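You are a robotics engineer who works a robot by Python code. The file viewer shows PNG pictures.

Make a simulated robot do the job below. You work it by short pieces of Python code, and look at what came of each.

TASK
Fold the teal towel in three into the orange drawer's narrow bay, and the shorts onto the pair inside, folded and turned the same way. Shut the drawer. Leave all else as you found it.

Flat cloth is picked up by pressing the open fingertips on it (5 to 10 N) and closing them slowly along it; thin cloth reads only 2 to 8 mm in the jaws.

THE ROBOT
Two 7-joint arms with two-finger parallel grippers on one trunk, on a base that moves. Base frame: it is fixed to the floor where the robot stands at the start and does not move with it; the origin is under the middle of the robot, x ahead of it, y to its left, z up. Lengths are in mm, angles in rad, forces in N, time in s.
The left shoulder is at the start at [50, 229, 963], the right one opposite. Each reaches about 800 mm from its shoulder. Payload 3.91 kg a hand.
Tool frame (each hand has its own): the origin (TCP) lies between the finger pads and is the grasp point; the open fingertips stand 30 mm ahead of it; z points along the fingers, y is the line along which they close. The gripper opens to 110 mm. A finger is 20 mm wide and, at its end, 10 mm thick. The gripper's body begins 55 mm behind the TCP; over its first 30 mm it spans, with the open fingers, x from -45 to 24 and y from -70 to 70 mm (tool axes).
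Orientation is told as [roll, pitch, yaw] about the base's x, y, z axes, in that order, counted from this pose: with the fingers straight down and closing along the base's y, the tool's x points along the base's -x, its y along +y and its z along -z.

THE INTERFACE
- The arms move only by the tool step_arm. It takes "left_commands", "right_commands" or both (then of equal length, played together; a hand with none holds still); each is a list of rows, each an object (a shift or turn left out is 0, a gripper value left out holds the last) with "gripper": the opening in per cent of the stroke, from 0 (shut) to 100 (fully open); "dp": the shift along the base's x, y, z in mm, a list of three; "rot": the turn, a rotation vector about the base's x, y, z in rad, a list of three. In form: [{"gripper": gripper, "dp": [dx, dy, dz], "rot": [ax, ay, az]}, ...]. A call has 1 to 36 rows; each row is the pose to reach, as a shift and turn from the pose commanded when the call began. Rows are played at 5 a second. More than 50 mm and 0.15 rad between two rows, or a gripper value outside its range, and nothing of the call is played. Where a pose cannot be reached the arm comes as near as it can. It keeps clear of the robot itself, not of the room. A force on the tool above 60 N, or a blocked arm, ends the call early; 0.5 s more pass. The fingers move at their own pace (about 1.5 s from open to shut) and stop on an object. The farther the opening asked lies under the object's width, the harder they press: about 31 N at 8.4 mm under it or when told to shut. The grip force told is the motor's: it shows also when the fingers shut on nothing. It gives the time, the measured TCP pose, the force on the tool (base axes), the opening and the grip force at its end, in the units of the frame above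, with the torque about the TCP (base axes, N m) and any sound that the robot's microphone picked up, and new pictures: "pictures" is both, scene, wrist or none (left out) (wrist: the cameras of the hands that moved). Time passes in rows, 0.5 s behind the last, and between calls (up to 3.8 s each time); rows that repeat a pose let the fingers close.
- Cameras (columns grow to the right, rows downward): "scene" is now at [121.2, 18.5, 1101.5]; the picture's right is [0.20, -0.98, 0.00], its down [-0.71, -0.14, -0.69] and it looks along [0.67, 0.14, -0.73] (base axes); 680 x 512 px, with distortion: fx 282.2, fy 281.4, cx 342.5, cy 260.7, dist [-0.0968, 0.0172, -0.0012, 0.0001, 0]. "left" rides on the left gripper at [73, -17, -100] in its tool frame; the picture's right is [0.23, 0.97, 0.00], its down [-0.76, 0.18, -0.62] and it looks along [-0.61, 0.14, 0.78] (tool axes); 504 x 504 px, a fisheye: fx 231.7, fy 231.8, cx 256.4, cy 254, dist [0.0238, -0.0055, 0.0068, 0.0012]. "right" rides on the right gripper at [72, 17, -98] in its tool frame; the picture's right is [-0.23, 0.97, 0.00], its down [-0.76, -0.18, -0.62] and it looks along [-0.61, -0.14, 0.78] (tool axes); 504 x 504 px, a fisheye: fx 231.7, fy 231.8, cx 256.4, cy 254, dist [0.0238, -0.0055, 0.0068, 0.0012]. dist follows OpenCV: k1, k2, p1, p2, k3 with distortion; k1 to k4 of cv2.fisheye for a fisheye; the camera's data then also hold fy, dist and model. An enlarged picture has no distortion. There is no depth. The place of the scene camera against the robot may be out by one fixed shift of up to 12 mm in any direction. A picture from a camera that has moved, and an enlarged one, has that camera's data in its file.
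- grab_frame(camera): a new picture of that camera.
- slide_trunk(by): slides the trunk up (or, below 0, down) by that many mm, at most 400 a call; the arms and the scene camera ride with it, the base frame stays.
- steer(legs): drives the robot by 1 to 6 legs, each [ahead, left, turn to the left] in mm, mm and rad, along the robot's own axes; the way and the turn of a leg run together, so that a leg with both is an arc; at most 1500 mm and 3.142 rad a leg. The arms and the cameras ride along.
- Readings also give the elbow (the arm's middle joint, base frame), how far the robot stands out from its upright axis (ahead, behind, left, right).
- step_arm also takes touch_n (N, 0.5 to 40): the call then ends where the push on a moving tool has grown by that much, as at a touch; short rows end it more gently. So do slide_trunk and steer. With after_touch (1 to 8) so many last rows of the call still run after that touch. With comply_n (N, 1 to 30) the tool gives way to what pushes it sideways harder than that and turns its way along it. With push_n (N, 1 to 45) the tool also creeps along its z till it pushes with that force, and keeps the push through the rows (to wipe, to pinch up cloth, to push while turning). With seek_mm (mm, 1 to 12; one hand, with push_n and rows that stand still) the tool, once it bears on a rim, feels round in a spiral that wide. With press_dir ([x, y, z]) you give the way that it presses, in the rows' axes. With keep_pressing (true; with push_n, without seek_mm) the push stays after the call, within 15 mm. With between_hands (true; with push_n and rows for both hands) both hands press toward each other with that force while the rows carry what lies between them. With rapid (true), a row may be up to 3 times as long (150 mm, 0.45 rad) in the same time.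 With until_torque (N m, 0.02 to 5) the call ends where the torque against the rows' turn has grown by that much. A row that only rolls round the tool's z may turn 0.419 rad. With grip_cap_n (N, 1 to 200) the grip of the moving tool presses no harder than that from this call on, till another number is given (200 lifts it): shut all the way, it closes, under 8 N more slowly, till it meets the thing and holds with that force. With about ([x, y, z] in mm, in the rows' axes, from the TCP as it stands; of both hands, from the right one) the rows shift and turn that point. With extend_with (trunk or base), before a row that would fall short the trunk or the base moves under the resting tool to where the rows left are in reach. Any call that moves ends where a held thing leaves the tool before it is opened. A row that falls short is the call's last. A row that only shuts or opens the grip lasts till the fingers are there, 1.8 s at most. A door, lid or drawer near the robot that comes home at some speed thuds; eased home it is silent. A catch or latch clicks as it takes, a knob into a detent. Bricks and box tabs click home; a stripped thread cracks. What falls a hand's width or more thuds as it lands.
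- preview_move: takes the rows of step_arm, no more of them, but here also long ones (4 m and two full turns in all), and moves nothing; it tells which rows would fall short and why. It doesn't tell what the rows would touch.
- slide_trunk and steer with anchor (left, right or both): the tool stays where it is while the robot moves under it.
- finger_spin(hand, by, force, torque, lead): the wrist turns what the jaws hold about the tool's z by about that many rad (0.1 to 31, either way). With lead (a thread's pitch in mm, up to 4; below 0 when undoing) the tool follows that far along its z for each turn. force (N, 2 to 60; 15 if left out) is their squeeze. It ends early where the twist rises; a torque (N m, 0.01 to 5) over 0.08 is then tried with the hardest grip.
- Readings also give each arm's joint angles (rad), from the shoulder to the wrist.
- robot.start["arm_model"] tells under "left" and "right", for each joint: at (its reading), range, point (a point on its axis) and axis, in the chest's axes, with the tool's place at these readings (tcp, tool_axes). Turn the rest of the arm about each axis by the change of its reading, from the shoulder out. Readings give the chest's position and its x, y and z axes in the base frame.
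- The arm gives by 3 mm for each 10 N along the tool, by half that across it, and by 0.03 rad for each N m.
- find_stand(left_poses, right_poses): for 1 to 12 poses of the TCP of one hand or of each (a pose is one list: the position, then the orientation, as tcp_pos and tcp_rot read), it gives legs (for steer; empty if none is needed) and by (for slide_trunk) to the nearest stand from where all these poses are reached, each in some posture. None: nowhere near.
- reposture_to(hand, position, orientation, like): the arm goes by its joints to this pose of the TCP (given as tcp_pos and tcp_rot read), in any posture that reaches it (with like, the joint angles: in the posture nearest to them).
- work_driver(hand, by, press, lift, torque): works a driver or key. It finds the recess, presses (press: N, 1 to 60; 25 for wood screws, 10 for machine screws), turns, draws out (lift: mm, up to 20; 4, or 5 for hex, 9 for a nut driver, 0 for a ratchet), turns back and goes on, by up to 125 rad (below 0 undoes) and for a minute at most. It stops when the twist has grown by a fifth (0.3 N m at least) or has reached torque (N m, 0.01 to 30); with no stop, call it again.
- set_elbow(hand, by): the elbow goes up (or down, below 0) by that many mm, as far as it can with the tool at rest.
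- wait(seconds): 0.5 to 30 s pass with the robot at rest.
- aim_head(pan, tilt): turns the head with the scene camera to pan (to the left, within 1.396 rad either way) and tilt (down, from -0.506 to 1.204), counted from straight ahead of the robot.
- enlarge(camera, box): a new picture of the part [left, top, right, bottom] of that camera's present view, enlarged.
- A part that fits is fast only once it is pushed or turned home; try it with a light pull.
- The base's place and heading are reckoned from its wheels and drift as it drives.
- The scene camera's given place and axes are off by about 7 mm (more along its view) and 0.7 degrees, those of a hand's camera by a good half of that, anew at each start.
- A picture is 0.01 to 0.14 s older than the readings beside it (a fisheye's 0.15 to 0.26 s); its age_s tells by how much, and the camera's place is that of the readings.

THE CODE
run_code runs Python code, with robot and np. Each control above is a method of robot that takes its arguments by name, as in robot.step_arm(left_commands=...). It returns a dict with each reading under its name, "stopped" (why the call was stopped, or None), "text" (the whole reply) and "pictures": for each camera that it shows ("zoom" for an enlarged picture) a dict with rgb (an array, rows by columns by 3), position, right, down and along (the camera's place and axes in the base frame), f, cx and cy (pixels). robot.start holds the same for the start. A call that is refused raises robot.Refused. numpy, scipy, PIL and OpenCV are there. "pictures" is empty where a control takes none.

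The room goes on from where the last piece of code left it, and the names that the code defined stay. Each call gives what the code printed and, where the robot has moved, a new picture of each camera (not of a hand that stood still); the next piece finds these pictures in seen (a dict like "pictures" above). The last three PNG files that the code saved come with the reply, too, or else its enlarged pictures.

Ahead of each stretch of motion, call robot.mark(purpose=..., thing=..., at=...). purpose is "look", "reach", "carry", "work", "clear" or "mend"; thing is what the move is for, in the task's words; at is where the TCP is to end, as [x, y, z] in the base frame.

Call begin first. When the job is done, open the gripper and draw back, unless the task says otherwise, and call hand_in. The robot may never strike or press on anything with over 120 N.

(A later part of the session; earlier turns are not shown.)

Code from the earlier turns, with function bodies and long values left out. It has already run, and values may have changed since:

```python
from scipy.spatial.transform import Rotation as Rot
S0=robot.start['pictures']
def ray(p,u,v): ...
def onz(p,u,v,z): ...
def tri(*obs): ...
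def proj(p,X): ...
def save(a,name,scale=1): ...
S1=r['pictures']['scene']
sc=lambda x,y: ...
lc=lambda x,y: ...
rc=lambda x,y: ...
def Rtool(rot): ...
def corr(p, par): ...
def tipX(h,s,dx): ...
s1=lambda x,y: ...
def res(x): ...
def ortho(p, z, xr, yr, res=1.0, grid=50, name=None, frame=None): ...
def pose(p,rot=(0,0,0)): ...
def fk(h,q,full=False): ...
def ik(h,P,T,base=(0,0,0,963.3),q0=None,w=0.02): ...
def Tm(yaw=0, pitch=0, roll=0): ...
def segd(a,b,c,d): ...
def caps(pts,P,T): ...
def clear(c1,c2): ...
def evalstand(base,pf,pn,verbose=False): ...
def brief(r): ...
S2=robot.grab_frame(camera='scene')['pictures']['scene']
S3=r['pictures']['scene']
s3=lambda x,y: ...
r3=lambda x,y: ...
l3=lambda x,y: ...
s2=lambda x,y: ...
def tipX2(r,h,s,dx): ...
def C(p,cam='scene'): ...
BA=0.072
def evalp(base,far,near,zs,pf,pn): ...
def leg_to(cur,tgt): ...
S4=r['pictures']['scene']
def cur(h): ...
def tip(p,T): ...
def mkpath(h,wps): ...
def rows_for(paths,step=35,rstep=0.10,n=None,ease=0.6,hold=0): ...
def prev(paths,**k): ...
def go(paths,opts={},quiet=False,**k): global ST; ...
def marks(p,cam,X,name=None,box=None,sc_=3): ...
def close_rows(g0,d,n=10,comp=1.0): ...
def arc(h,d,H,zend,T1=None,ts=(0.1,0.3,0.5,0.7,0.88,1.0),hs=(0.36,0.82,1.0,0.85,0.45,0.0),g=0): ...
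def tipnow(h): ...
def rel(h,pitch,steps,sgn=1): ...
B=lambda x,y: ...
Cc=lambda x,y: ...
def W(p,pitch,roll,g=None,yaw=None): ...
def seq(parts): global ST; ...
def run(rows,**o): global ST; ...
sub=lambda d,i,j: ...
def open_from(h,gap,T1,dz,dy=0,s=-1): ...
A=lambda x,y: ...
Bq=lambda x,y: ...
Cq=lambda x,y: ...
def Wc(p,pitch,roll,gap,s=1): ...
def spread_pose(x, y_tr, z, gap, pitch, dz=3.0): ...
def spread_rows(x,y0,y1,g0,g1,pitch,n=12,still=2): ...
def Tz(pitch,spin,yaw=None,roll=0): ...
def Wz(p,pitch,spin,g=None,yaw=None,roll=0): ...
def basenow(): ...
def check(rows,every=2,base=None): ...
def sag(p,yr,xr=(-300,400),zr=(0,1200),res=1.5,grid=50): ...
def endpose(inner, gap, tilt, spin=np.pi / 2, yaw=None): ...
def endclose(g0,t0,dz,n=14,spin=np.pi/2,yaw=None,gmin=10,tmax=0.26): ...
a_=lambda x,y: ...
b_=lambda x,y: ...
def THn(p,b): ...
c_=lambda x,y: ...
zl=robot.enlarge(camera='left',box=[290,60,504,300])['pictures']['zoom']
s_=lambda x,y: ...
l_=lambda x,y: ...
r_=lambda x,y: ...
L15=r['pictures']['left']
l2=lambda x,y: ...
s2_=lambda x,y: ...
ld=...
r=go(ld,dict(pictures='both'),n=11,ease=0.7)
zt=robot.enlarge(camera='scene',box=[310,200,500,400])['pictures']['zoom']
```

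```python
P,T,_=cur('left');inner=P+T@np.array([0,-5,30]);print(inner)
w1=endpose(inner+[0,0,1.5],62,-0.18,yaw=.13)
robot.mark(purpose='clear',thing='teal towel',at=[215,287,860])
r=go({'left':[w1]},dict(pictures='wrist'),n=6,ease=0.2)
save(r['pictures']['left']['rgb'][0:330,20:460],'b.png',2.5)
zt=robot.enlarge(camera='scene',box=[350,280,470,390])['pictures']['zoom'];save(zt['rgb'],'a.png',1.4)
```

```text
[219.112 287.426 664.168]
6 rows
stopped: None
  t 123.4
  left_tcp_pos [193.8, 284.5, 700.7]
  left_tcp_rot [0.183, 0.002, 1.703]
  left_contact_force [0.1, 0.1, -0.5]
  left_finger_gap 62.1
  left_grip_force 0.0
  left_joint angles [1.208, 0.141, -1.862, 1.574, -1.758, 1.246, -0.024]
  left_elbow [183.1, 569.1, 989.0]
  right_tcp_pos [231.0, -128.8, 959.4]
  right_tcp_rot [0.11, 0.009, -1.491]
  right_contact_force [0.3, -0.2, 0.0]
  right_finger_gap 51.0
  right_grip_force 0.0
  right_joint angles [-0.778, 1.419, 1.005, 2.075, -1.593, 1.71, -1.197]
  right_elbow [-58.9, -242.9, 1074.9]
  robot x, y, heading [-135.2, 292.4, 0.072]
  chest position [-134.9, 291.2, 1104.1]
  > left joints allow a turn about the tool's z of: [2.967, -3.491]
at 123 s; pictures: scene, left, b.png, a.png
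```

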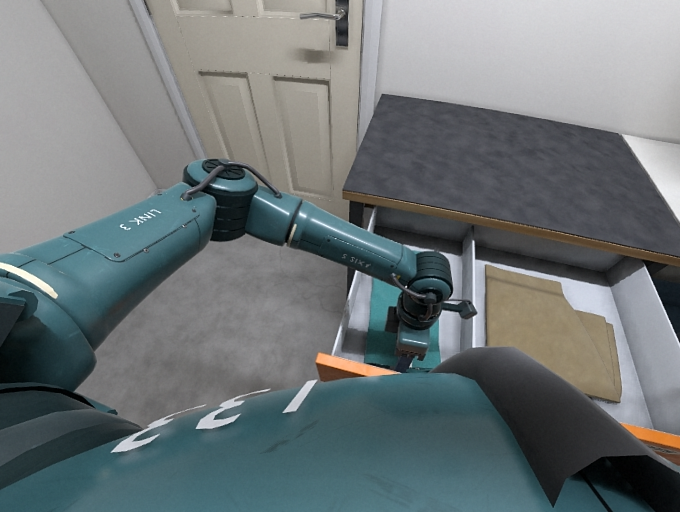

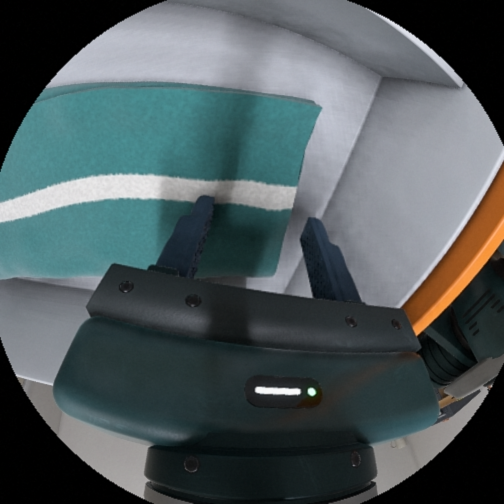

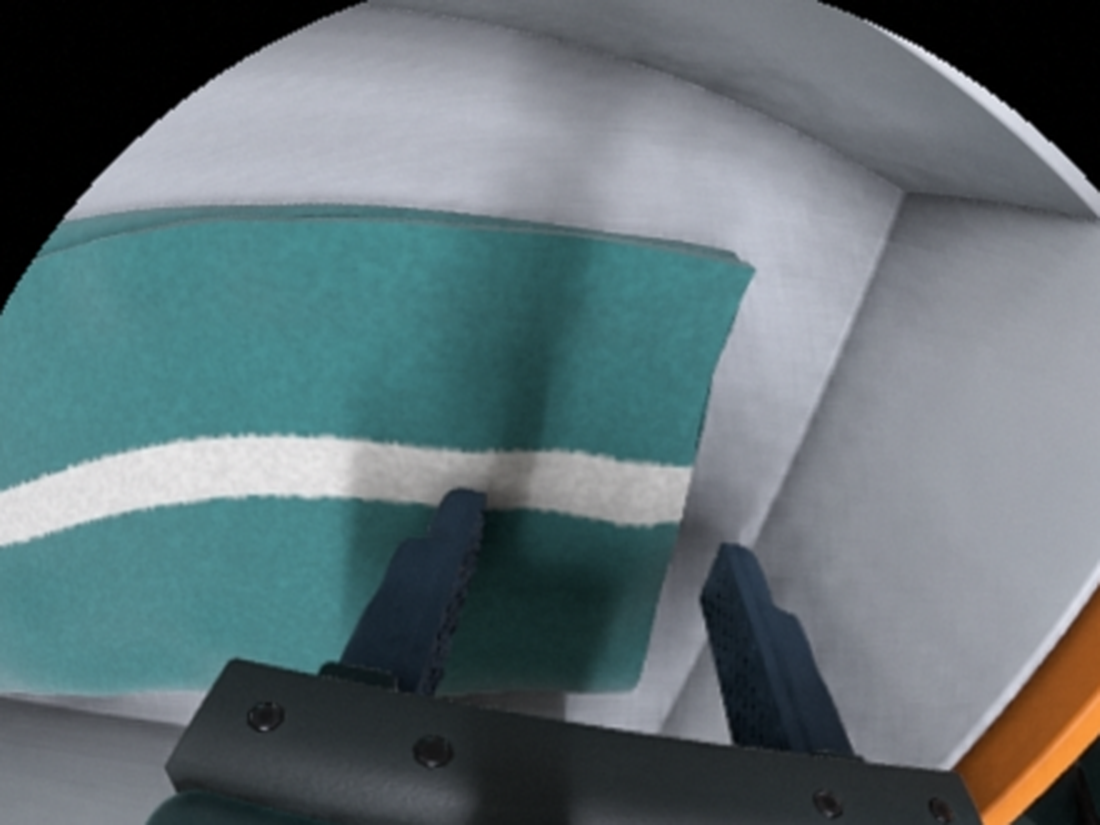

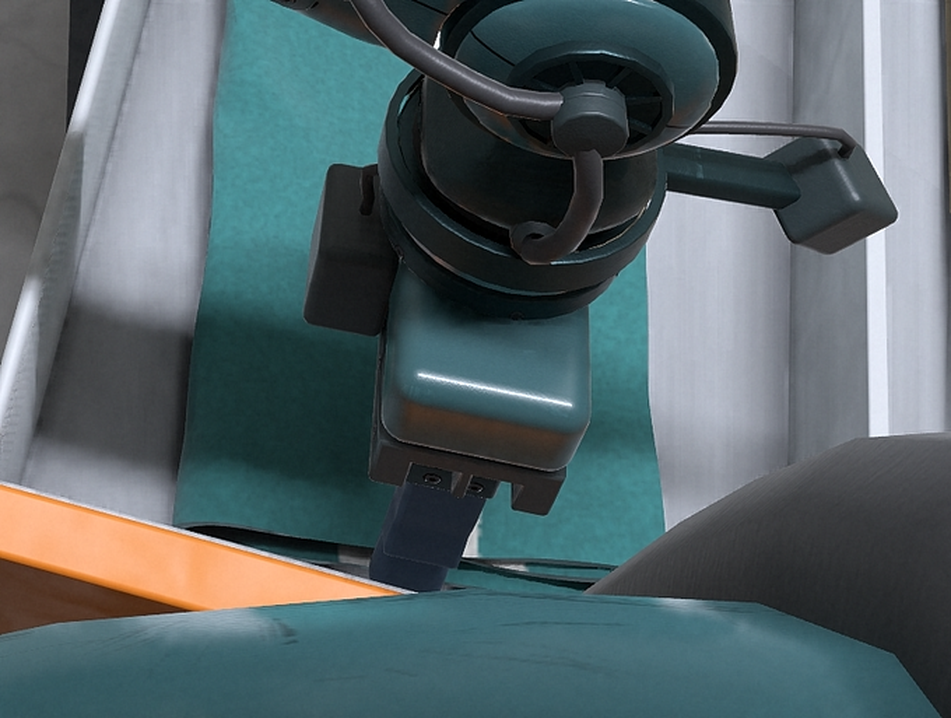

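```python
save((255*(S1['rgb'][130:450,290:610]/255.)**.65),'a.png',3.5)
save((255*(S0['scene']['rgb'][220:450,430:680]/255.)**.6),'b.png',4)
save((255*(S3['rgb'][230:400,440:680]/255.)**.6),'c.png',4)
```

```text
at 123 s; pictures: a.png, b.png, c.png
```

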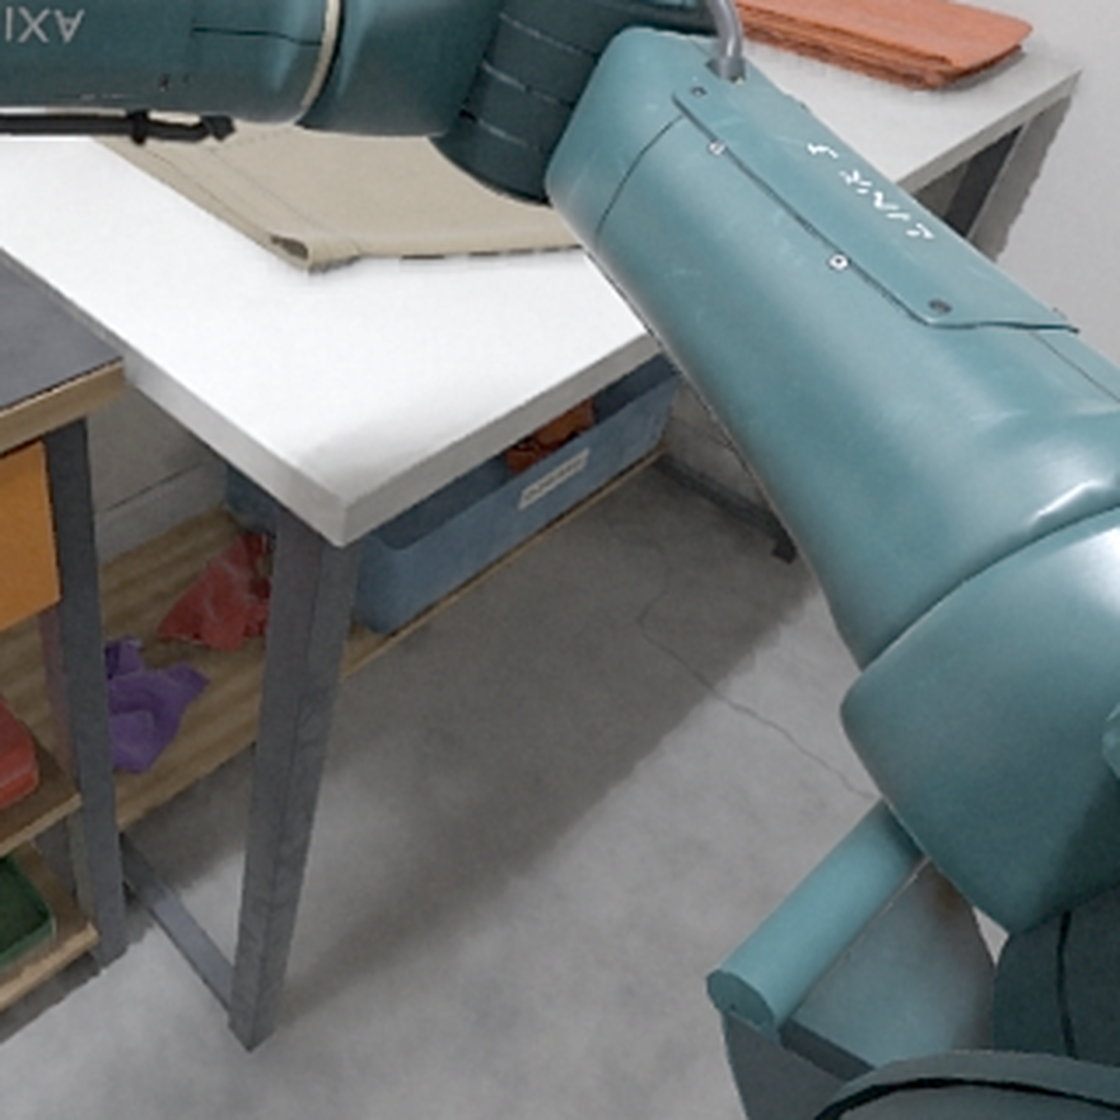

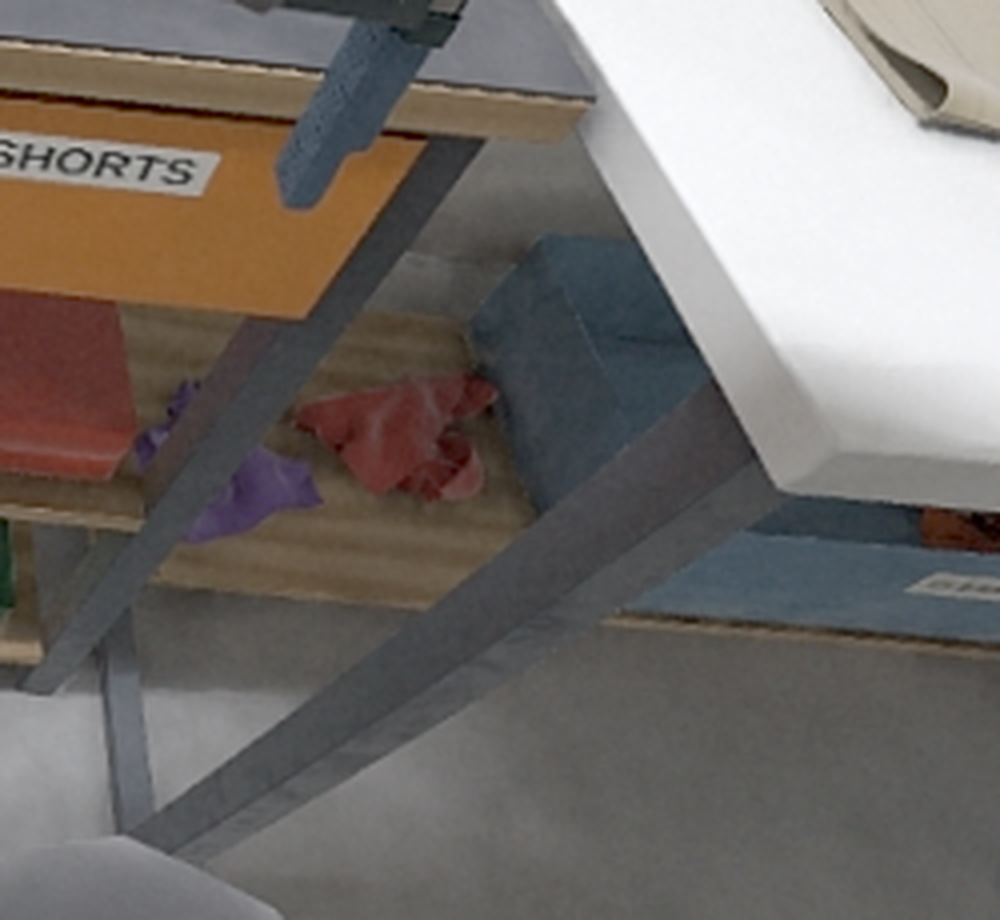

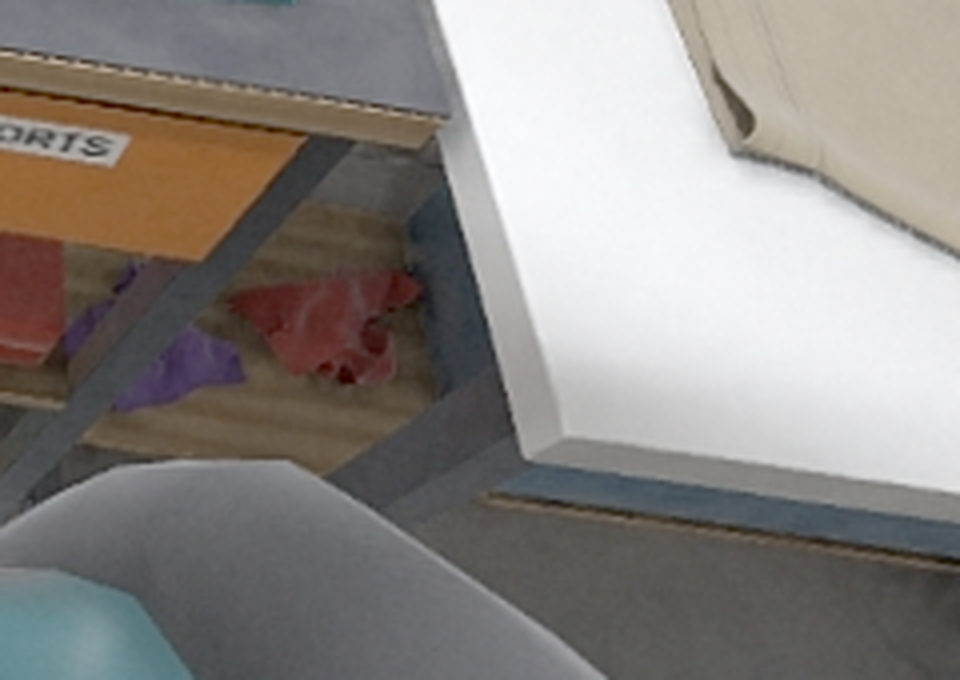

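```python
a1=lambda x,y:(C(S1),290+x/3.5-.36,130+y/3.5-.36);a0=lambda x,y:(C(S0['scene']),430+x/4-.38,220+y/4-.38);a3=lambda x,y:(C(S3),440+x/4-.38,230+y/4-.38)
print('table corner top',tri(a1(345,508),a0(838,452),a3(566,437),(C(S4),583,392)))
print('table corner bottom',tri(a1(340,545),a0(783,489),a3(526,459)))
print('waist corner',tri(a1(307,270),a0(922,122),a3(734,153),(C(S4),563,287)))
print('purple rag tip',tri(a0(322,503),a3(243,378),a1(208,686)))
print('red rag tip',tri(a0(297,417),a3(229,299),a1(158,636)))
for z in (150,200,250): print(z,'shelf edge',onz(*a0(160,583),z),onz(*a0(620,622),z),onz(*a3(490,497),z),onz(*a3(950,565),z),onz(*a1(650,465),z))
for z in (330,400,450): print(z,'bin rim',onz(*a0(750,533),z),onz(*a1(395,552),z),onz(*a0(990,550),z))
print('table far right corner',onz(*a1(1081,70),803))
print('wall shelf',[onz(C(S2),u/1.5,v/1.5,z).round() for z in (1260,1280,1300) for u,v in((405,8),(826,50))])
print(C(S2)['position'],[ray(C(S2),u/1.5,v/1.5)[1] for u,v in((405,8),(826,50),(312,44),(700,55))])
```

```text
table corner top (array([ 374.3, -326.4,  791.7]), [10.9, 8.5, 11.6, 30.8])
table corner bottom (array([ 365.1, -306.4,  773.8]), [1.1, 0.2, 0.8])
waist corner (array([ 551. , -434. ,  796.2]), [3.6, 1.5, 3.4, 5.2])
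purple rag tip (array([ 771.8, -523.2,   67.9]), [2.0, 2.7, 2.1])
red rag tip (array([ 858.1, -501.9,   91.2]), [2.2, 2.7, 1.7])
150 shelf edge [ 612.952 -321.431  150.   ] [ 646.16  -738.699  150.   ] [ 653.418 -732.011  150.   ] [  686.56  -1214.206   150.   ] [  682.589 -1291.532   150.   ]
200 shelf edge [ 587.5   -302.769  200.   ] [ 618.95  -697.961  200.   ] [ 628.55  -696.275  200.   ] [  660.146 -1155.972   200.   ] [  653.46  -1227.132   200.   ]
250 shelf edge [ 562.047 -284.107  250.   ] [ 591.74  -657.222  250.   ] [ 603.681 -660.539  250.   ] [  633.731 -1097.738   250.   ] [  624.331 -1162.733   250.   ]
330 bin rim [ 640.798 -725.792  330.   ] [ 643.701 -683.98   330.   ] [ 659.323 -922.597  330.   ]
400 bin rim [ 594.232 -656.52   400.   ] [ 596.986 -627.613  400.   ] [ 611.062 -835.318  400.   ]
450 bin rim [ 560.971 -607.04   450.   ] [ 563.619 -587.351  450.   ] [ 576.59  -772.975  450.   ]
table far right corner [  451.313 -1482.516   803.   ]
wall shelf [array([ 245., -106., 1260.]), array([ 251., -329., 1260.]), array([ 461., -194., 1280.]), array([ 479., -817., 1280.]), array([ 678., -283., 1300.]), array([  708., -1305.,  1300.])]
[ 124.412  -57.173 1248.883] [array([ 0.923, -0.376,  0.085]), array([ 0.423, -0.905,  0.037]), array([ 0.976, -0.213,  0.035]), array([ 0.597, -0.802,  0.019])]
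at 123 s; pictures: none, as the robot has not moved
```

```python
L16=r['pictures']['left']
zz=robot.enlarge(camera='left',box=[380,200,504,440])['pictures']['zoom']
save(255*(zz['rgb']/255.)**.6,'a.png',1.6)
save(255*(zl['rgb']/255.)**.6,'b.png',2)
save(255*(L15['rgb'][230:480,330:504]/255.)**.6,'c.png',4)
# probe: how near may the left hand come to the body, at table height? (preview only)
P,T,_=cur('left')
bx,by,ba,bz=basenow();Rb=Rot.from_euler('z',ba).as_matrix()
for yr in (0,140):
  for zt_ in (780,):
    tg=[np.array([bx,by,0])+Rb@np.array([x_,yr,zt_]) for x_ in (260,200,160,130,100,70,40,10,-20)]
    Tt=Tz(-0.9,0)
    rws=[dict(dp=[0,0,150])]+[dict(dp=(tip(t_,Tt)-P).round(1).tolist(),rot=Rot.from_matrix(Tt@T.T).as_rotvec().round(3).tolist()) for t_ in tg]
    print(yr,zt_,robot.preview_move(left_commands=rws)['text'])
```

```text
0 780 left hand would fall short: row 6, 7, 8, 9, 10 (row 6: the arm would meet the robot's body; short by 16.0 mm and 0.0 rad; no clear posture reaches the last pose from here; it does with the base -141.0 mm ahead and 141.0 to the left; with extend_with the robot looks for a place from which the rows are in reach)
140 780 left hand would fall short: row 6, 7, 8, 9, 10 (row 6: the arm would meet the robot's body; short by 15.0 mm and 0.0 rad; no clear posture reaches the last pose from here; it does with the base 0.0 mm ahead and -100.0 to the left and the trunk moved by 150.0; with extend_with the robot looks for a place from which the rows are in reach)
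at 123 s; pictures: scene, a.png, b.png, c.png
```

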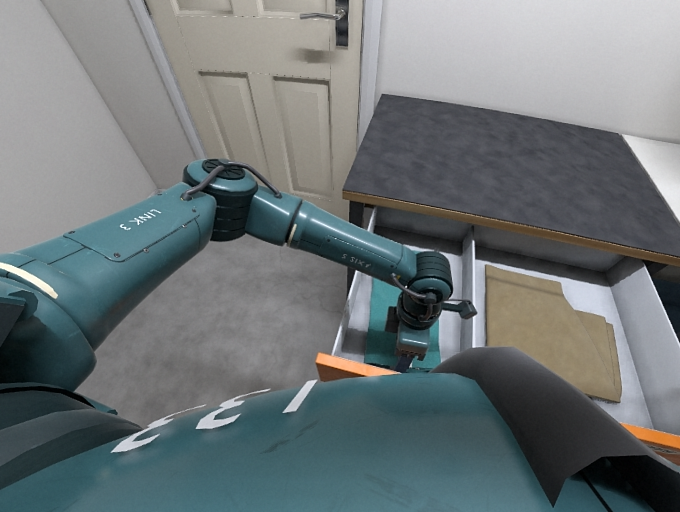

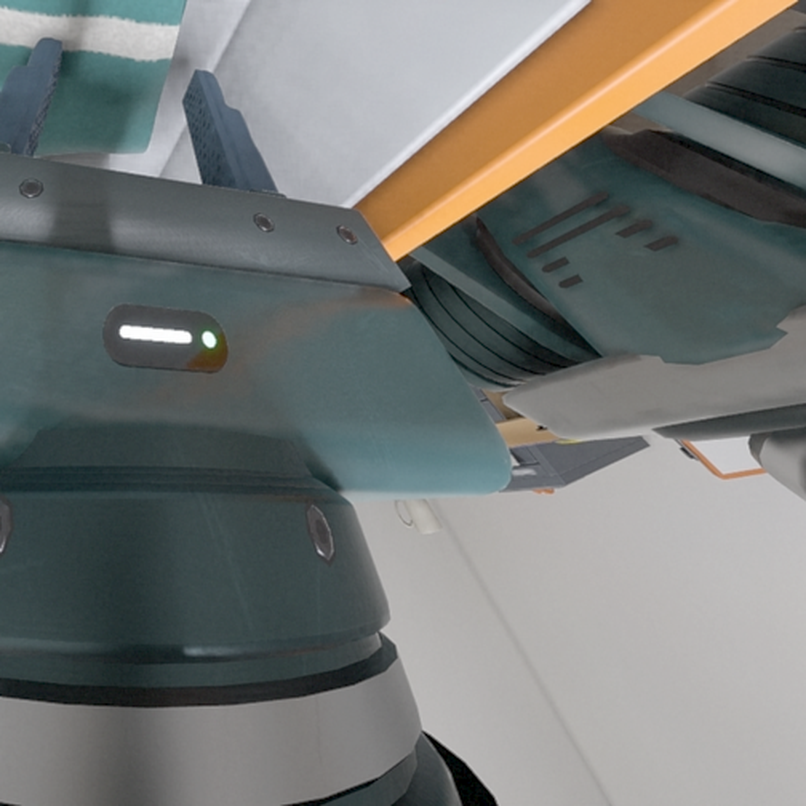

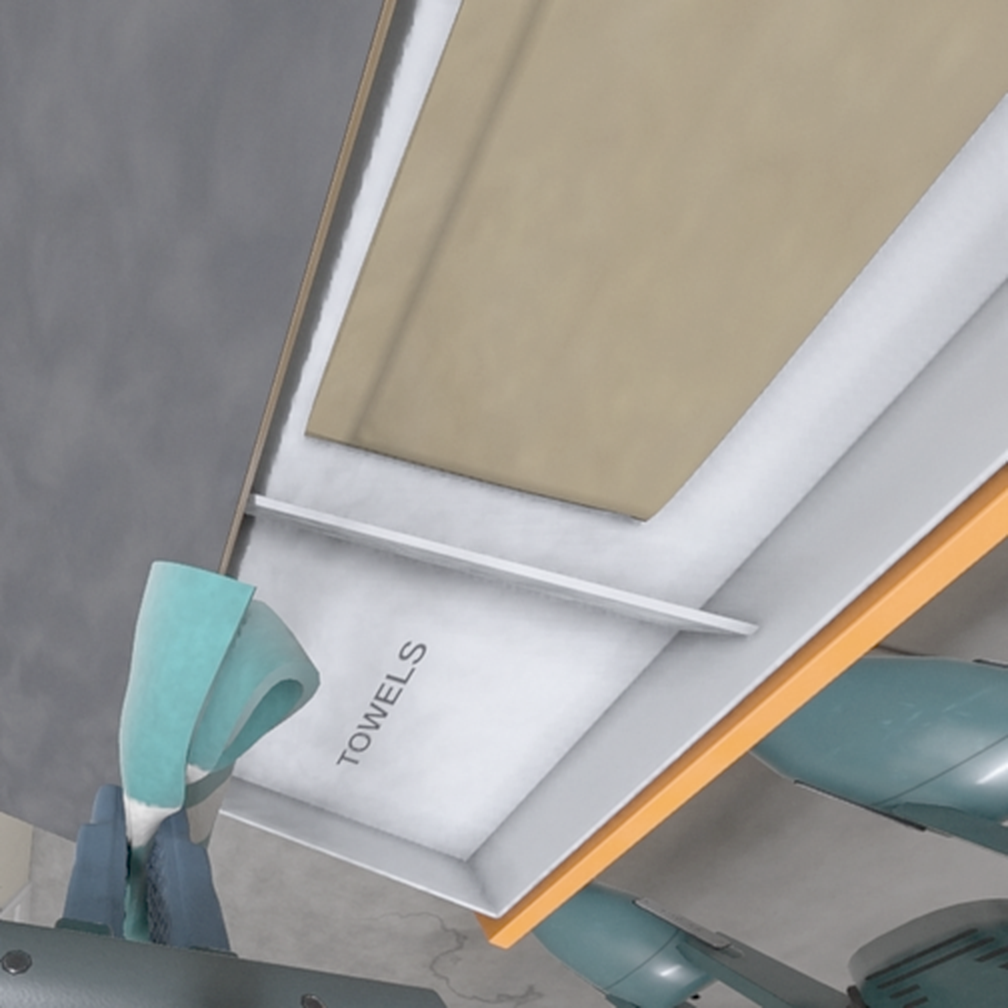

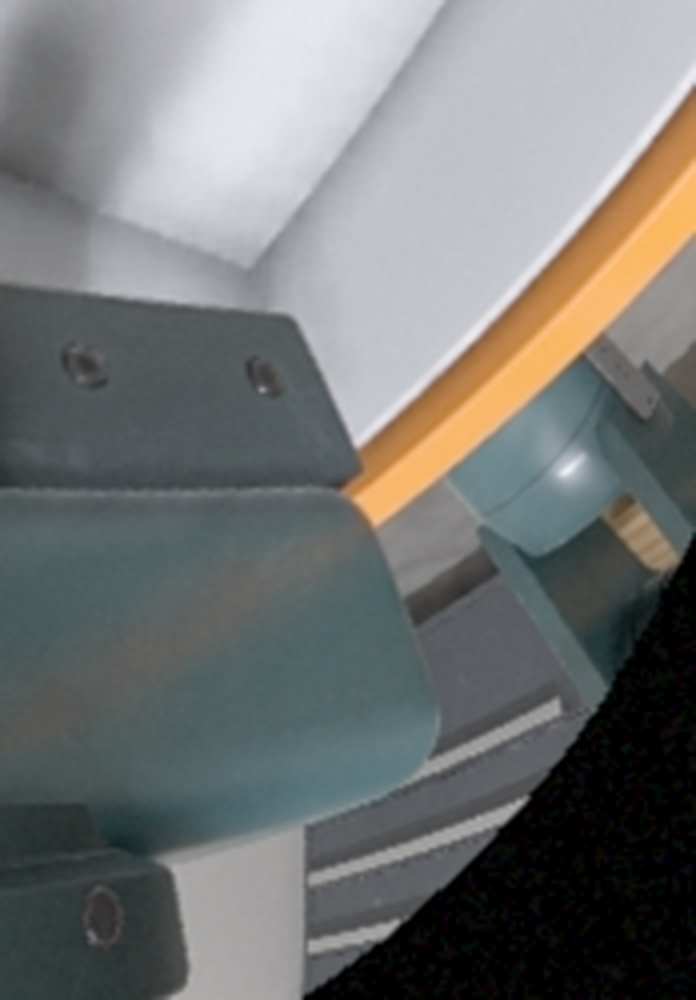

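```python
import re
for yr,yaw,pt in ((0,0.9,-1.35),(60,0.9,-1.35),(140,0.6,-1.35)):
  for zt_ in (700,760,800,850,900):
    xs=(260,200,160,130,100,70,40,10,-20,-50,-80)
    tg=[np.array([bx,by,0])+Rb@np.array([x_,yr,zt_]) for x_ in xs]
    Tt=Tz(pt,np.pi/2,yaw=BA+yaw)
    rws=[dict(dp=[0,0,150])]+[dict(dp=(tip(t_,Tt)-P).round(1).tolist(),rot=Rot.from_matrix(Tt@T.T).as_rotvec().round(3).tolist()) for t_ in tg]
    tx=robot.preview_move(left_commands=rws)['text'];m=re.search(r'\(row (\d+): (.*?); short by ([\d.]+)',tx)
    print(yr,zt_,(xs[int(m.group(1))-2],m.group(2),m.group(3)) if m else tx)
```

```text
0 700 (160, "the arm would meet the robot's body", '10.0')
0 760 (100, "the arm would meet the robot's body", '21.0')
0 800 (100, "the arm would meet the robot's body", '21.0')
0 850 (100, "the arm would meet the robot's body", '21.0')
0 900 (130, "the arm would meet the robot's body", '14.0')
60 700 (160, "the arm would meet the robot's body", '10.0')
60 760 (100, "the arm would meet the robot's body", '21.0')
60 800 (100, "the arm would meet the robot's body", '21.0')
60 850 (100, "the arm would meet the robot's body", '20.0')
60 900 (130, "the arm would meet the robot's body", '13.0')
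140 700 (160, "the arm would meet the robot's body", '6.0')
140 760 (100, "the arm would meet the robot's body", '21.0')
140 800 (100, "the arm would meet the robot's body", '21.0')
140 850 (100, "the arm would meet the robot's body", '20.0')
140 900 (100, "the arm would meet the robot's body", '19.0')
at 123 s; pictures: scene
```

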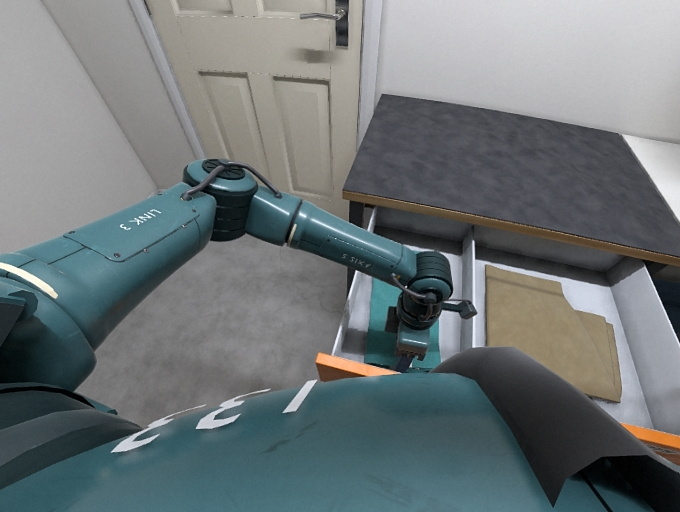

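```python
ZT=801
def foldF(th,pl0=.35,pl1=1.1,pr0=.65,pr1=1.3):
    f=th/np.pi
    L=Wz((745+183*np.cos(th),-478,ZT+4+f*18+172*np.sin(th)),pl0+(pl1-pl0)*f,np.pi,yaw=0)
    R=Wz((742+290*np.cos(th),-850,ZT+4+f*18+268*np.sin(th)),pr0+(pr1-pr0)*f,-np.pi,yaw=0)
    return L,R
ql0=[1.4,.5,-1.5,1.2,-2,1.4,1.0];qr0=[1.4,.3,-1.5,1.0,-2,1.2,1.0]
for base in [(265,-665,BA,1104),(120,-665,BA,1104),(0,-665,BA,1104),(-100,-665,BA,1104)]:
    print(base);ql,qr=ql0,qr0
    for d in (0,30,60,75,90,120,150,180):
        L,R=foldF(np.radians(d));ql,el,e2,p_l=ik('left',L[0],L[1],base,ql);qr,er,e3,p_r=ik('right',R[0],R[1],base,qr)
        print('  ',d,el,er,ql.round(2),qr.round(2),p_l[3].round(),p_r[3].round())
```

```text
(265, -665, 0.072, 1104)
   0 0.0 0.0 [ 1.36  0.3  -1.47  0.93 -1.95  1.18  0.6 ] [ 1.34  0.37 -1.53  0.75 -2.06  0.82  0.63] [ 588. -339. 1043.] [ 626. -962. 1037.]
   30 0.0 0.0 [ 1.46  0.48 -1.44  1.32 -2.02  1.28  0.8 ] [ 1.52  0.62 -1.49  1.29 -2.18  1.06  0.87] [ 571. -287. 1076.] [  605. -1035.  1092.]
   60 0.0 0.0 [ 1.52  0.68 -1.39  1.77 -2.09  1.4   1.02] [ 1.66  0.87 -1.42  1.85 -2.21  1.33  1.09] [ 539. -237. 1096.] [  561. -1098.  1126.]
   75 0.0 0.0 [ 1.54  0.77 -1.37  2.   -2.12  1.46  1.14] [ 1.71  0.98 -1.38  2.14 -2.2   1.47  1.21] [ 520. -215. 1100.] [  535. -1122.  1135.]
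   90 0.0 0.0 [ 1.54  0.85 -1.36  2.22 -2.17  1.52  1.26] [ 1.76  1.07 -1.33  2.42 -2.17  1.6   1.35] [ 501. -198. 1101.] [  512. -1140.  1140.]
   120 25.7 74.8 [ 0.95  0.67 -0.83  2.48 -2.49  1.98  1.14] [ 2.    0.78 -1.31  2.48 -1.67  1.98  1.75] [ 497. -237.  968.] [  556. -1078.  1207.]
   150 70.9 112.0 [ 1.64  0.33 -2.17  2.48 -2.63  1.98  2.29] [ 2.08 -0.37 -1.93  2.48 -1.46  1.98  2.97] [ 590. -328. 1114.] [ 571. -742. 1235.]
   180 44.3 100.6 [ 1.56  0.14 -2.54  2.48 -2.83  1.98  2.63] [ 1.52 -0.33 -2.54  2.48 -2.19  1.98  2.97] [ 603. -377. 1086.] [ 611. -759. 1072.]
(120, -665, 0.072, 1104)
   0 61.5 90.2 [ 1.41 -0.07 -1.65  0.13 -1.59  0.84  0.16] [ 1.35  0.08 -1.56  0.13 -1.75  0.51  0.22] [ 459. -452. 1053.] [ 489. -874. 1037.]
   30 24.4 32.6 [ 1.53 -0.08 -1.5   0.13 -1.73  0.97  0.16] [ 1.55  0.08 -1.55  0.13 -1.72  0.7   0.19] [ 463. -454. 1093.] [ 496. -871. 1096.]
   60 0.0 0.0 [ 1.64  0.31 -1.56  0.94 -1.87  1.13  0.63] [ 1.75  0.54 -1.62  1.1  -2.02  1.    0.78] [ 448. -336. 1124.] [  468. -1012.  1152.]
   75 0.0 0.0 [ 1.67  0.48 -1.57  1.31 -1.98  1.16  0.84] [ 1.82  0.73 -1.61  1.53 -2.14  1.13  1.  ] [ 426. -287. 1132.] [  436. -1065.  1162.]
   90 0.0 0.0 [ 1.68  0.62 -1.58  1.62 -2.08  1.2   1.03] [ 1.86  0.89 -1.6   1.89 -2.22  1.25  1.18] [ 403. -251. 1133.] [  404. -1103.  1163.]
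   120 0.0 7.1 [ 1.61  0.82 -1.6   2.1  -2.36  1.3   1.33] [ 1.48  1.06 -1.23  2.48 -2.45  1.61  1.37] [ 364. -204. 1113.] [  372. -1139.  1096.]
   150 0.0 74.0 [ 1.41  0.91 -1.71  2.37 -2.82  1.38  1.58] [ 1.98  0.05 -2.54  2.48 -2.46  1.98  2.85] [ 340. -187. 1069.] [ 477. -872. 1212.]
   180 16.2 51.1 [ 1.85  0.33 -2.54  2.3  -2.83  1.48  2.43] [ 1.6   0.29 -2.54  2.48 -2.83  1.98  2.64] [ 436. -324. 1171.] [ 492. -947. 1095.]
(0, -665, 0.072, 1104)
   0 153.4 196.6 [ 1.38 -0.06 -1.33  0.13 -1.94  0.64  0.17] [ 1.36  0.09 -1.61  0.13 -1.73  0.38  0.25] [ 339. -449. 1049.] [ 370. -876. 1038.]
   30 110.7 133.0 [ 1.48 -0.07 -1.23  0.13 -2.03  0.72  0.16] [ 1.5   0.09 -1.42  0.13 -1.89  0.49  0.21] [ 343. -451. 1082.] [ 376. -875. 1085.]
   60 45.5 34.1 [ 1.57 -0.08 -1.09  0.13 -2.14  0.87  0.15] [ 1.65  0.07 -1.26  0.13 -2.02  0.73  0.17] [ 343. -453. 1113.] [ 375. -871. 1136.]
   75 9.9 0.0 [ 1.61 -0.09 -1.06  0.13 -2.17  0.98  0.15] [ 1.66  0.34 -1.32  0.71 -2.14  0.98  0.51] [ 342. -455. 1126.] [ 369. -954. 1135.]
   90 25.1 0.0 [ 1.65 -0.13 -0.86  0.06 -2.34  1.08  0.13] [ 1.62  0.63 -1.32  1.33 -2.28  1.14  0.83] [ 340. -466. 1142.] [  339. -1037.  1123.]
   120 90.2 0.0 [ 1.65 -0.16 -0.59  0.06 -2.66  1.26  0.16] [ 1.5   0.96 -1.32  2.09 -2.52  1.34  1.22] [ 339. -472. 1144.] [  278. -1117.  1095.]
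   150 141.8 6.1 [ 1.53 -0.22 -0.57  0.06 -2.83  1.27  0.31] [ 2.22  0.74 -2.54  2.48 -2.83  1.37  2.19] [ 339. -490. 1109.] [  279. -1076.  1233.]
   180 8.7 30.5 [ 1.87  0.33 -2.54  1.91 -2.83  1.07  2.31] [ 1.71  0.33 -2.54  2.3  -2.83  1.85  2.56] [ 314. -321. 1176.] [ 368. -959. 1128.]
(-100, -665, 0.072, 1104)
   0 239.6 289.7 [ 1.37 -0.06 -1.32  0.13 -1.98  0.52  0.18] [ 1.37  0.1  -1.56  0.13 -1.82  0.31  0.28] [ 239. -447. 1049.] [ 270. -878. 1041.]
   30 195.2 225.4 [ 1.46 -0.06 -1.22  0.13 -2.06  0.56  0.17] [ 1.5   0.09 -1.56  0.13 -1.79  0.37  0.25] [ 242. -448. 1076.] [ 276. -877. 1082.]
   60 122.7 116.7 [ 1.53 -0.07 -1.14  0.13 -2.12  0.66  0.16] [ 1.61  0.09 -1.4   0.13 -1.92  0.52  0.2 ] [ 244. -450. 1101.] [ 276. -874. 1121.]
   75 81.1 54.4 [ 1.56 -0.08 -1.07  0.13 -2.18  0.72  0.16] [ 1.67  0.08 -1.24  0.13 -2.05  0.65  0.18] [ 243. -452. 1111.] [ 274. -872. 1140.]
   90 39.3 5.2 [ 1.59 -0.08 -1.13  0.13 -2.13  0.8   0.17] [ 1.73  0.03 -1.26  0.06 -1.99  0.8   0.14] [ 243. -454. 1118.] [ 270. -860. 1160.]
   120 35.8 103.8 [ 1.59 -0.13 -0.86  0.06 -2.39  0.93  0.15] [ 1.79 -0.   -1.47  0.06 -1.83  1.18  0.19] [ 242. -467. 1124.] [ 266. -847. 1173.]
   150 92.1 177.1 [ 1.49 -0.17 -0.6   0.06 -2.75  0.92  0.24] [ 1.61 -0.18 -1.71  0.06 -2.01  1.32  0.66] [ 241. -474. 1095.] [ 262. -794. 1112.]
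   180 122.7 158.9 [ 1.23 -0.22 -1.26  0.06 -2.83  0.55  0.94] [ 0.86 -0.28 -2.54  0.06 -2.83  1.34  2.31] [ 222. -498. 1009.] [ 171. -778.  899.]
at 123 s; pictures: none, as the robot has not moved
```

```python
def relp(p,base=None):
    bx,by,ba,bz=base or basenow();return np.array([bx,by,0])+Rot.from_euler('z',ba).apply(p)
PL,TLc,_=cur('left');PR,TRc,_=cur('right')
lt=[(PL+[6,0,50],TLc,56),Wz((225,292,800),-.05,np.pi/2+.2,52,yaw=BA),Wz((270,400,900),.15,2.4,50,yaw=BA),Wz(relp((420,300,945)),.3,np.pi,50,yaw=0)]
rt=[(PR+[3,5,2],TRc,47),Wz((255,-105,935),.2,-np.pi/2-.4,48,yaw=BA),Wz((300,-60,940),.33,-2.6,50,yaw=BA),Wz(relp((470,-320,945)),.45,-np.pi,50,yaw=0)]
rows=rows_for({'left':lt,'right':rt},n=22,ease=0.6)
print(len(rows['left_commands']),robot.preview_move(**rows)['text'])
ext=rows_for({'right':rt+[Wz(relp((765,-240,805)),.65,-np.pi,yaw=0),Wz(relp((470,-215,1075)),.95,-np.pi,yaw=0)],'left':lt+[Wz(relp((675,140,805)),.35,np.pi,yaw=0),Wz(relp((490,150,985)),.7,np.pi,yaw=0)]},step=60,rstep=.2,n=30,ease=0)
n=len(ext['left_commands']);idx=np.unique(np.linspace(0,n-1,36).round().astype(int))
print(robot.preview_move(**{a_:[b[i] for i in idx] for a_,b in ext.items()})['text'])
```

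```text
22 every row is in reach
every row is in reach
at 123 s; pictures: scene
```

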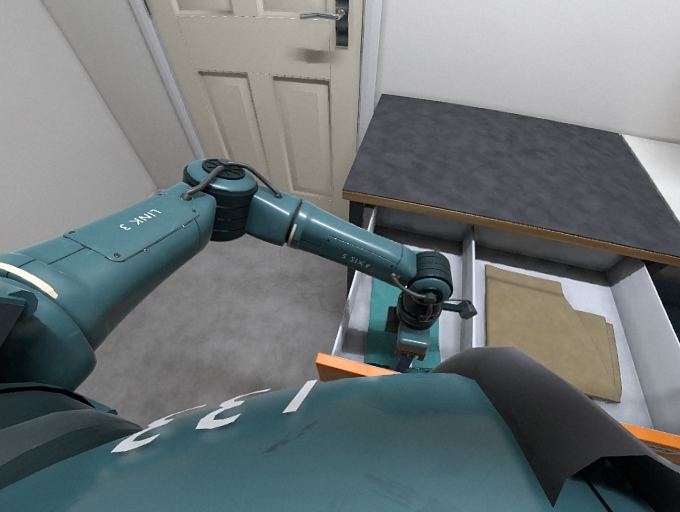

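```python
robot.mark(purpose='clear',thing='teal towel',at=lt[-1][0].round().tolist())
r=run(rows,pictures='both')
Z17=robot.enlarge(camera='scene',box=[310,190,510,400])['pictures']['zoom'];save(Z17['rgb'],'a.png',1.6)
ortho(C(Z17),657,(100,560),(130,450),0.55,grid=25,name='b.png');
```

```text
22 rows
stopped: None
  t 128.3
  left_tcp_pos [253.5, 620.7, 973.5]
  left_tcp_rot [0.003, 0.295, -3.14]
  left_contact_force [-0.3, -0.1, -0.4]
  left_finger_gap 56.2
  left_grip_force 0.0
  left_joint angles [1.702, 1.299, -1.536, 2.173, -1.662, 1.477, 0.81]
  left_elbow [-21.9, 822.9, 1120.0]
  right_tcp_pos [344.3, 5.7, 972.3]
  right_tcp_rot [-0.002, 0.443, 3.138]
  right_contact_force [0.0, 0.0, 0.2]
  right_finger_gap 53.8
  right_grip_force 0.0
  right_joint angles [-0.853, 1.937, 0.878, 2.1, -1.733, 1.169, 0.97]
  right_elbow [55.1, -209.0, 1178.1]
  robot x, y, heading [-135.2, 292.5, 0.072]
  chest position [-134.8, 291.0, 1105.4]
  > left joints allow a turn about the tool's z of: [3.665, -2.094]
  > right joints allow a turn about the tool's z of: [1.92, -4.014]
at 128 s; pictures: scene, right, left, a.png, b.png
```

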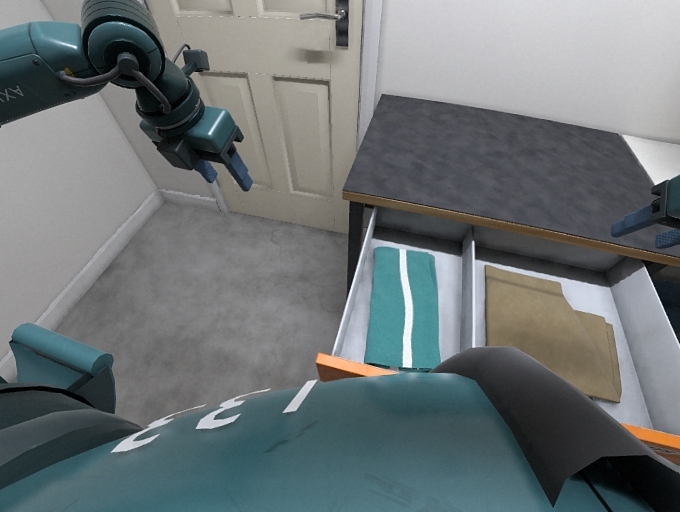

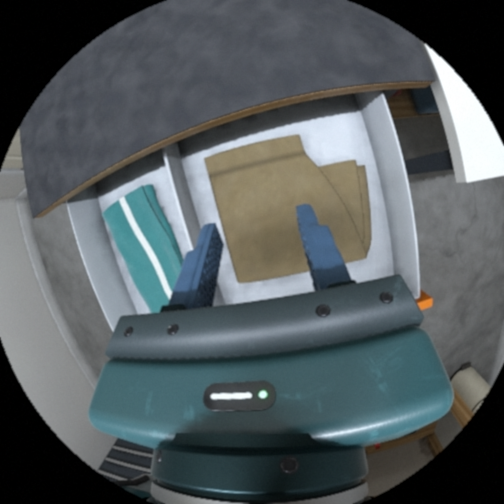

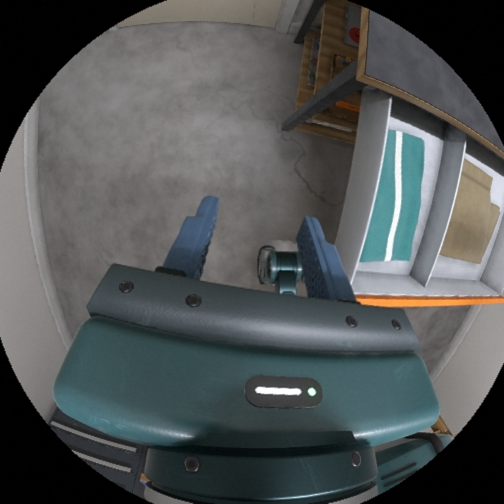

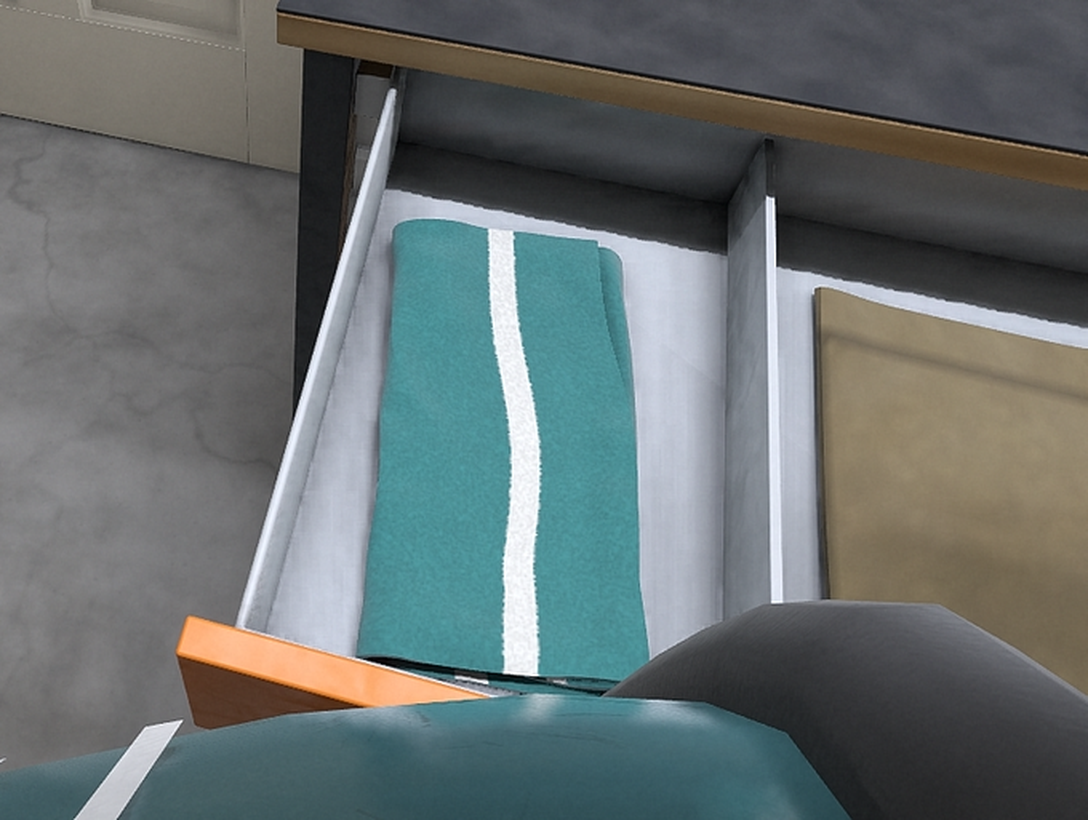

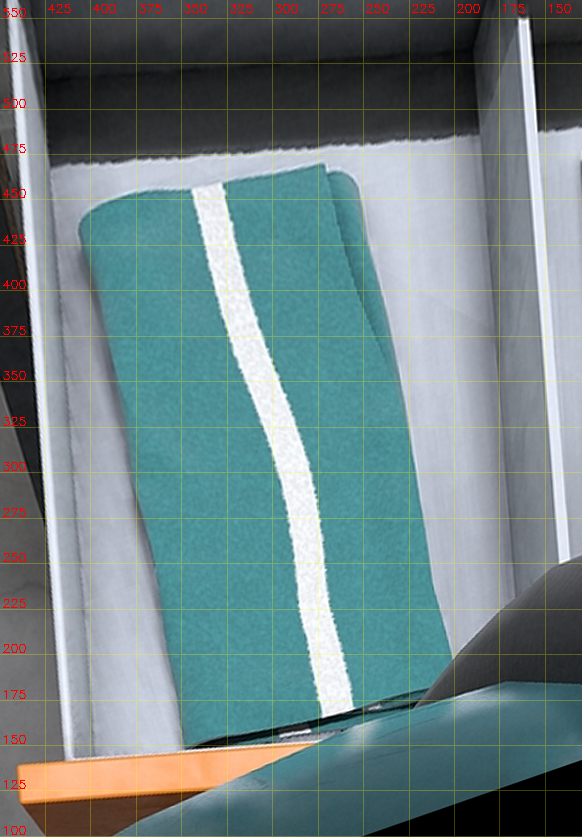

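```python
robot.mark(purpose='reach',thing='shorts',at=[540,-950,972])
r=robot.steer(legs=[[0,-830,0],[125,-138,0]]);brief(r);ST=r
r=robot.aim_head(pan=0.0,tilt=0.8);ST=r
S18=r['pictures']['scene']
R18=robot.grab_frame(camera='right')['pictures']['right'];L18=robot.grab_frame(camera='left')['pictures']['left']
Z18=robot.enlarge(camera='scene',box=[170,110,540,390])['pictures']['zoom'];save(Z18['rgb'],'a.png',2)
ortho(C(Z18),800,(340,1130),(-1030,-270),0.7,name='b.png');
```

```text
stopped: None
  t 137.6
  left_tcp_pos [453.3, -326.7, 973.7]
  left_tcp_rot [0.002, 0.295, -3.126]
  left_contact_force [0.0, 0.2, -0.4]
  left_finger_gap 56.2
  left_grip_force 0.1
  left_joint angles [1.702, 1.297, -1.536, 2.173, -1.662, 1.478, 0.808]
  left_elbow [174.8, -128.0, 1119.9]
  right_tcp_pos [553.0, -940.3, 972.1]
  right_tcp_rot [-0.002, 0.445, -3.131]
  right_contact_force [0.2, 0.0, -0.1]
  right_finger_gap 53.8
  right_grip_force 0.0
  right_joint angles [-0.853, 1.937, 0.876, 2.098, -1.735, 1.168, 0.969]
  right_elbow [267.0, -1159.0, 1178.2]
  robot x, y, heading [65.9, -661.3, 0.089]
  chest position [69.7, -661.9, 1105.4]
at 139 s; pictures: scene, right, left, a.png, b.png
```

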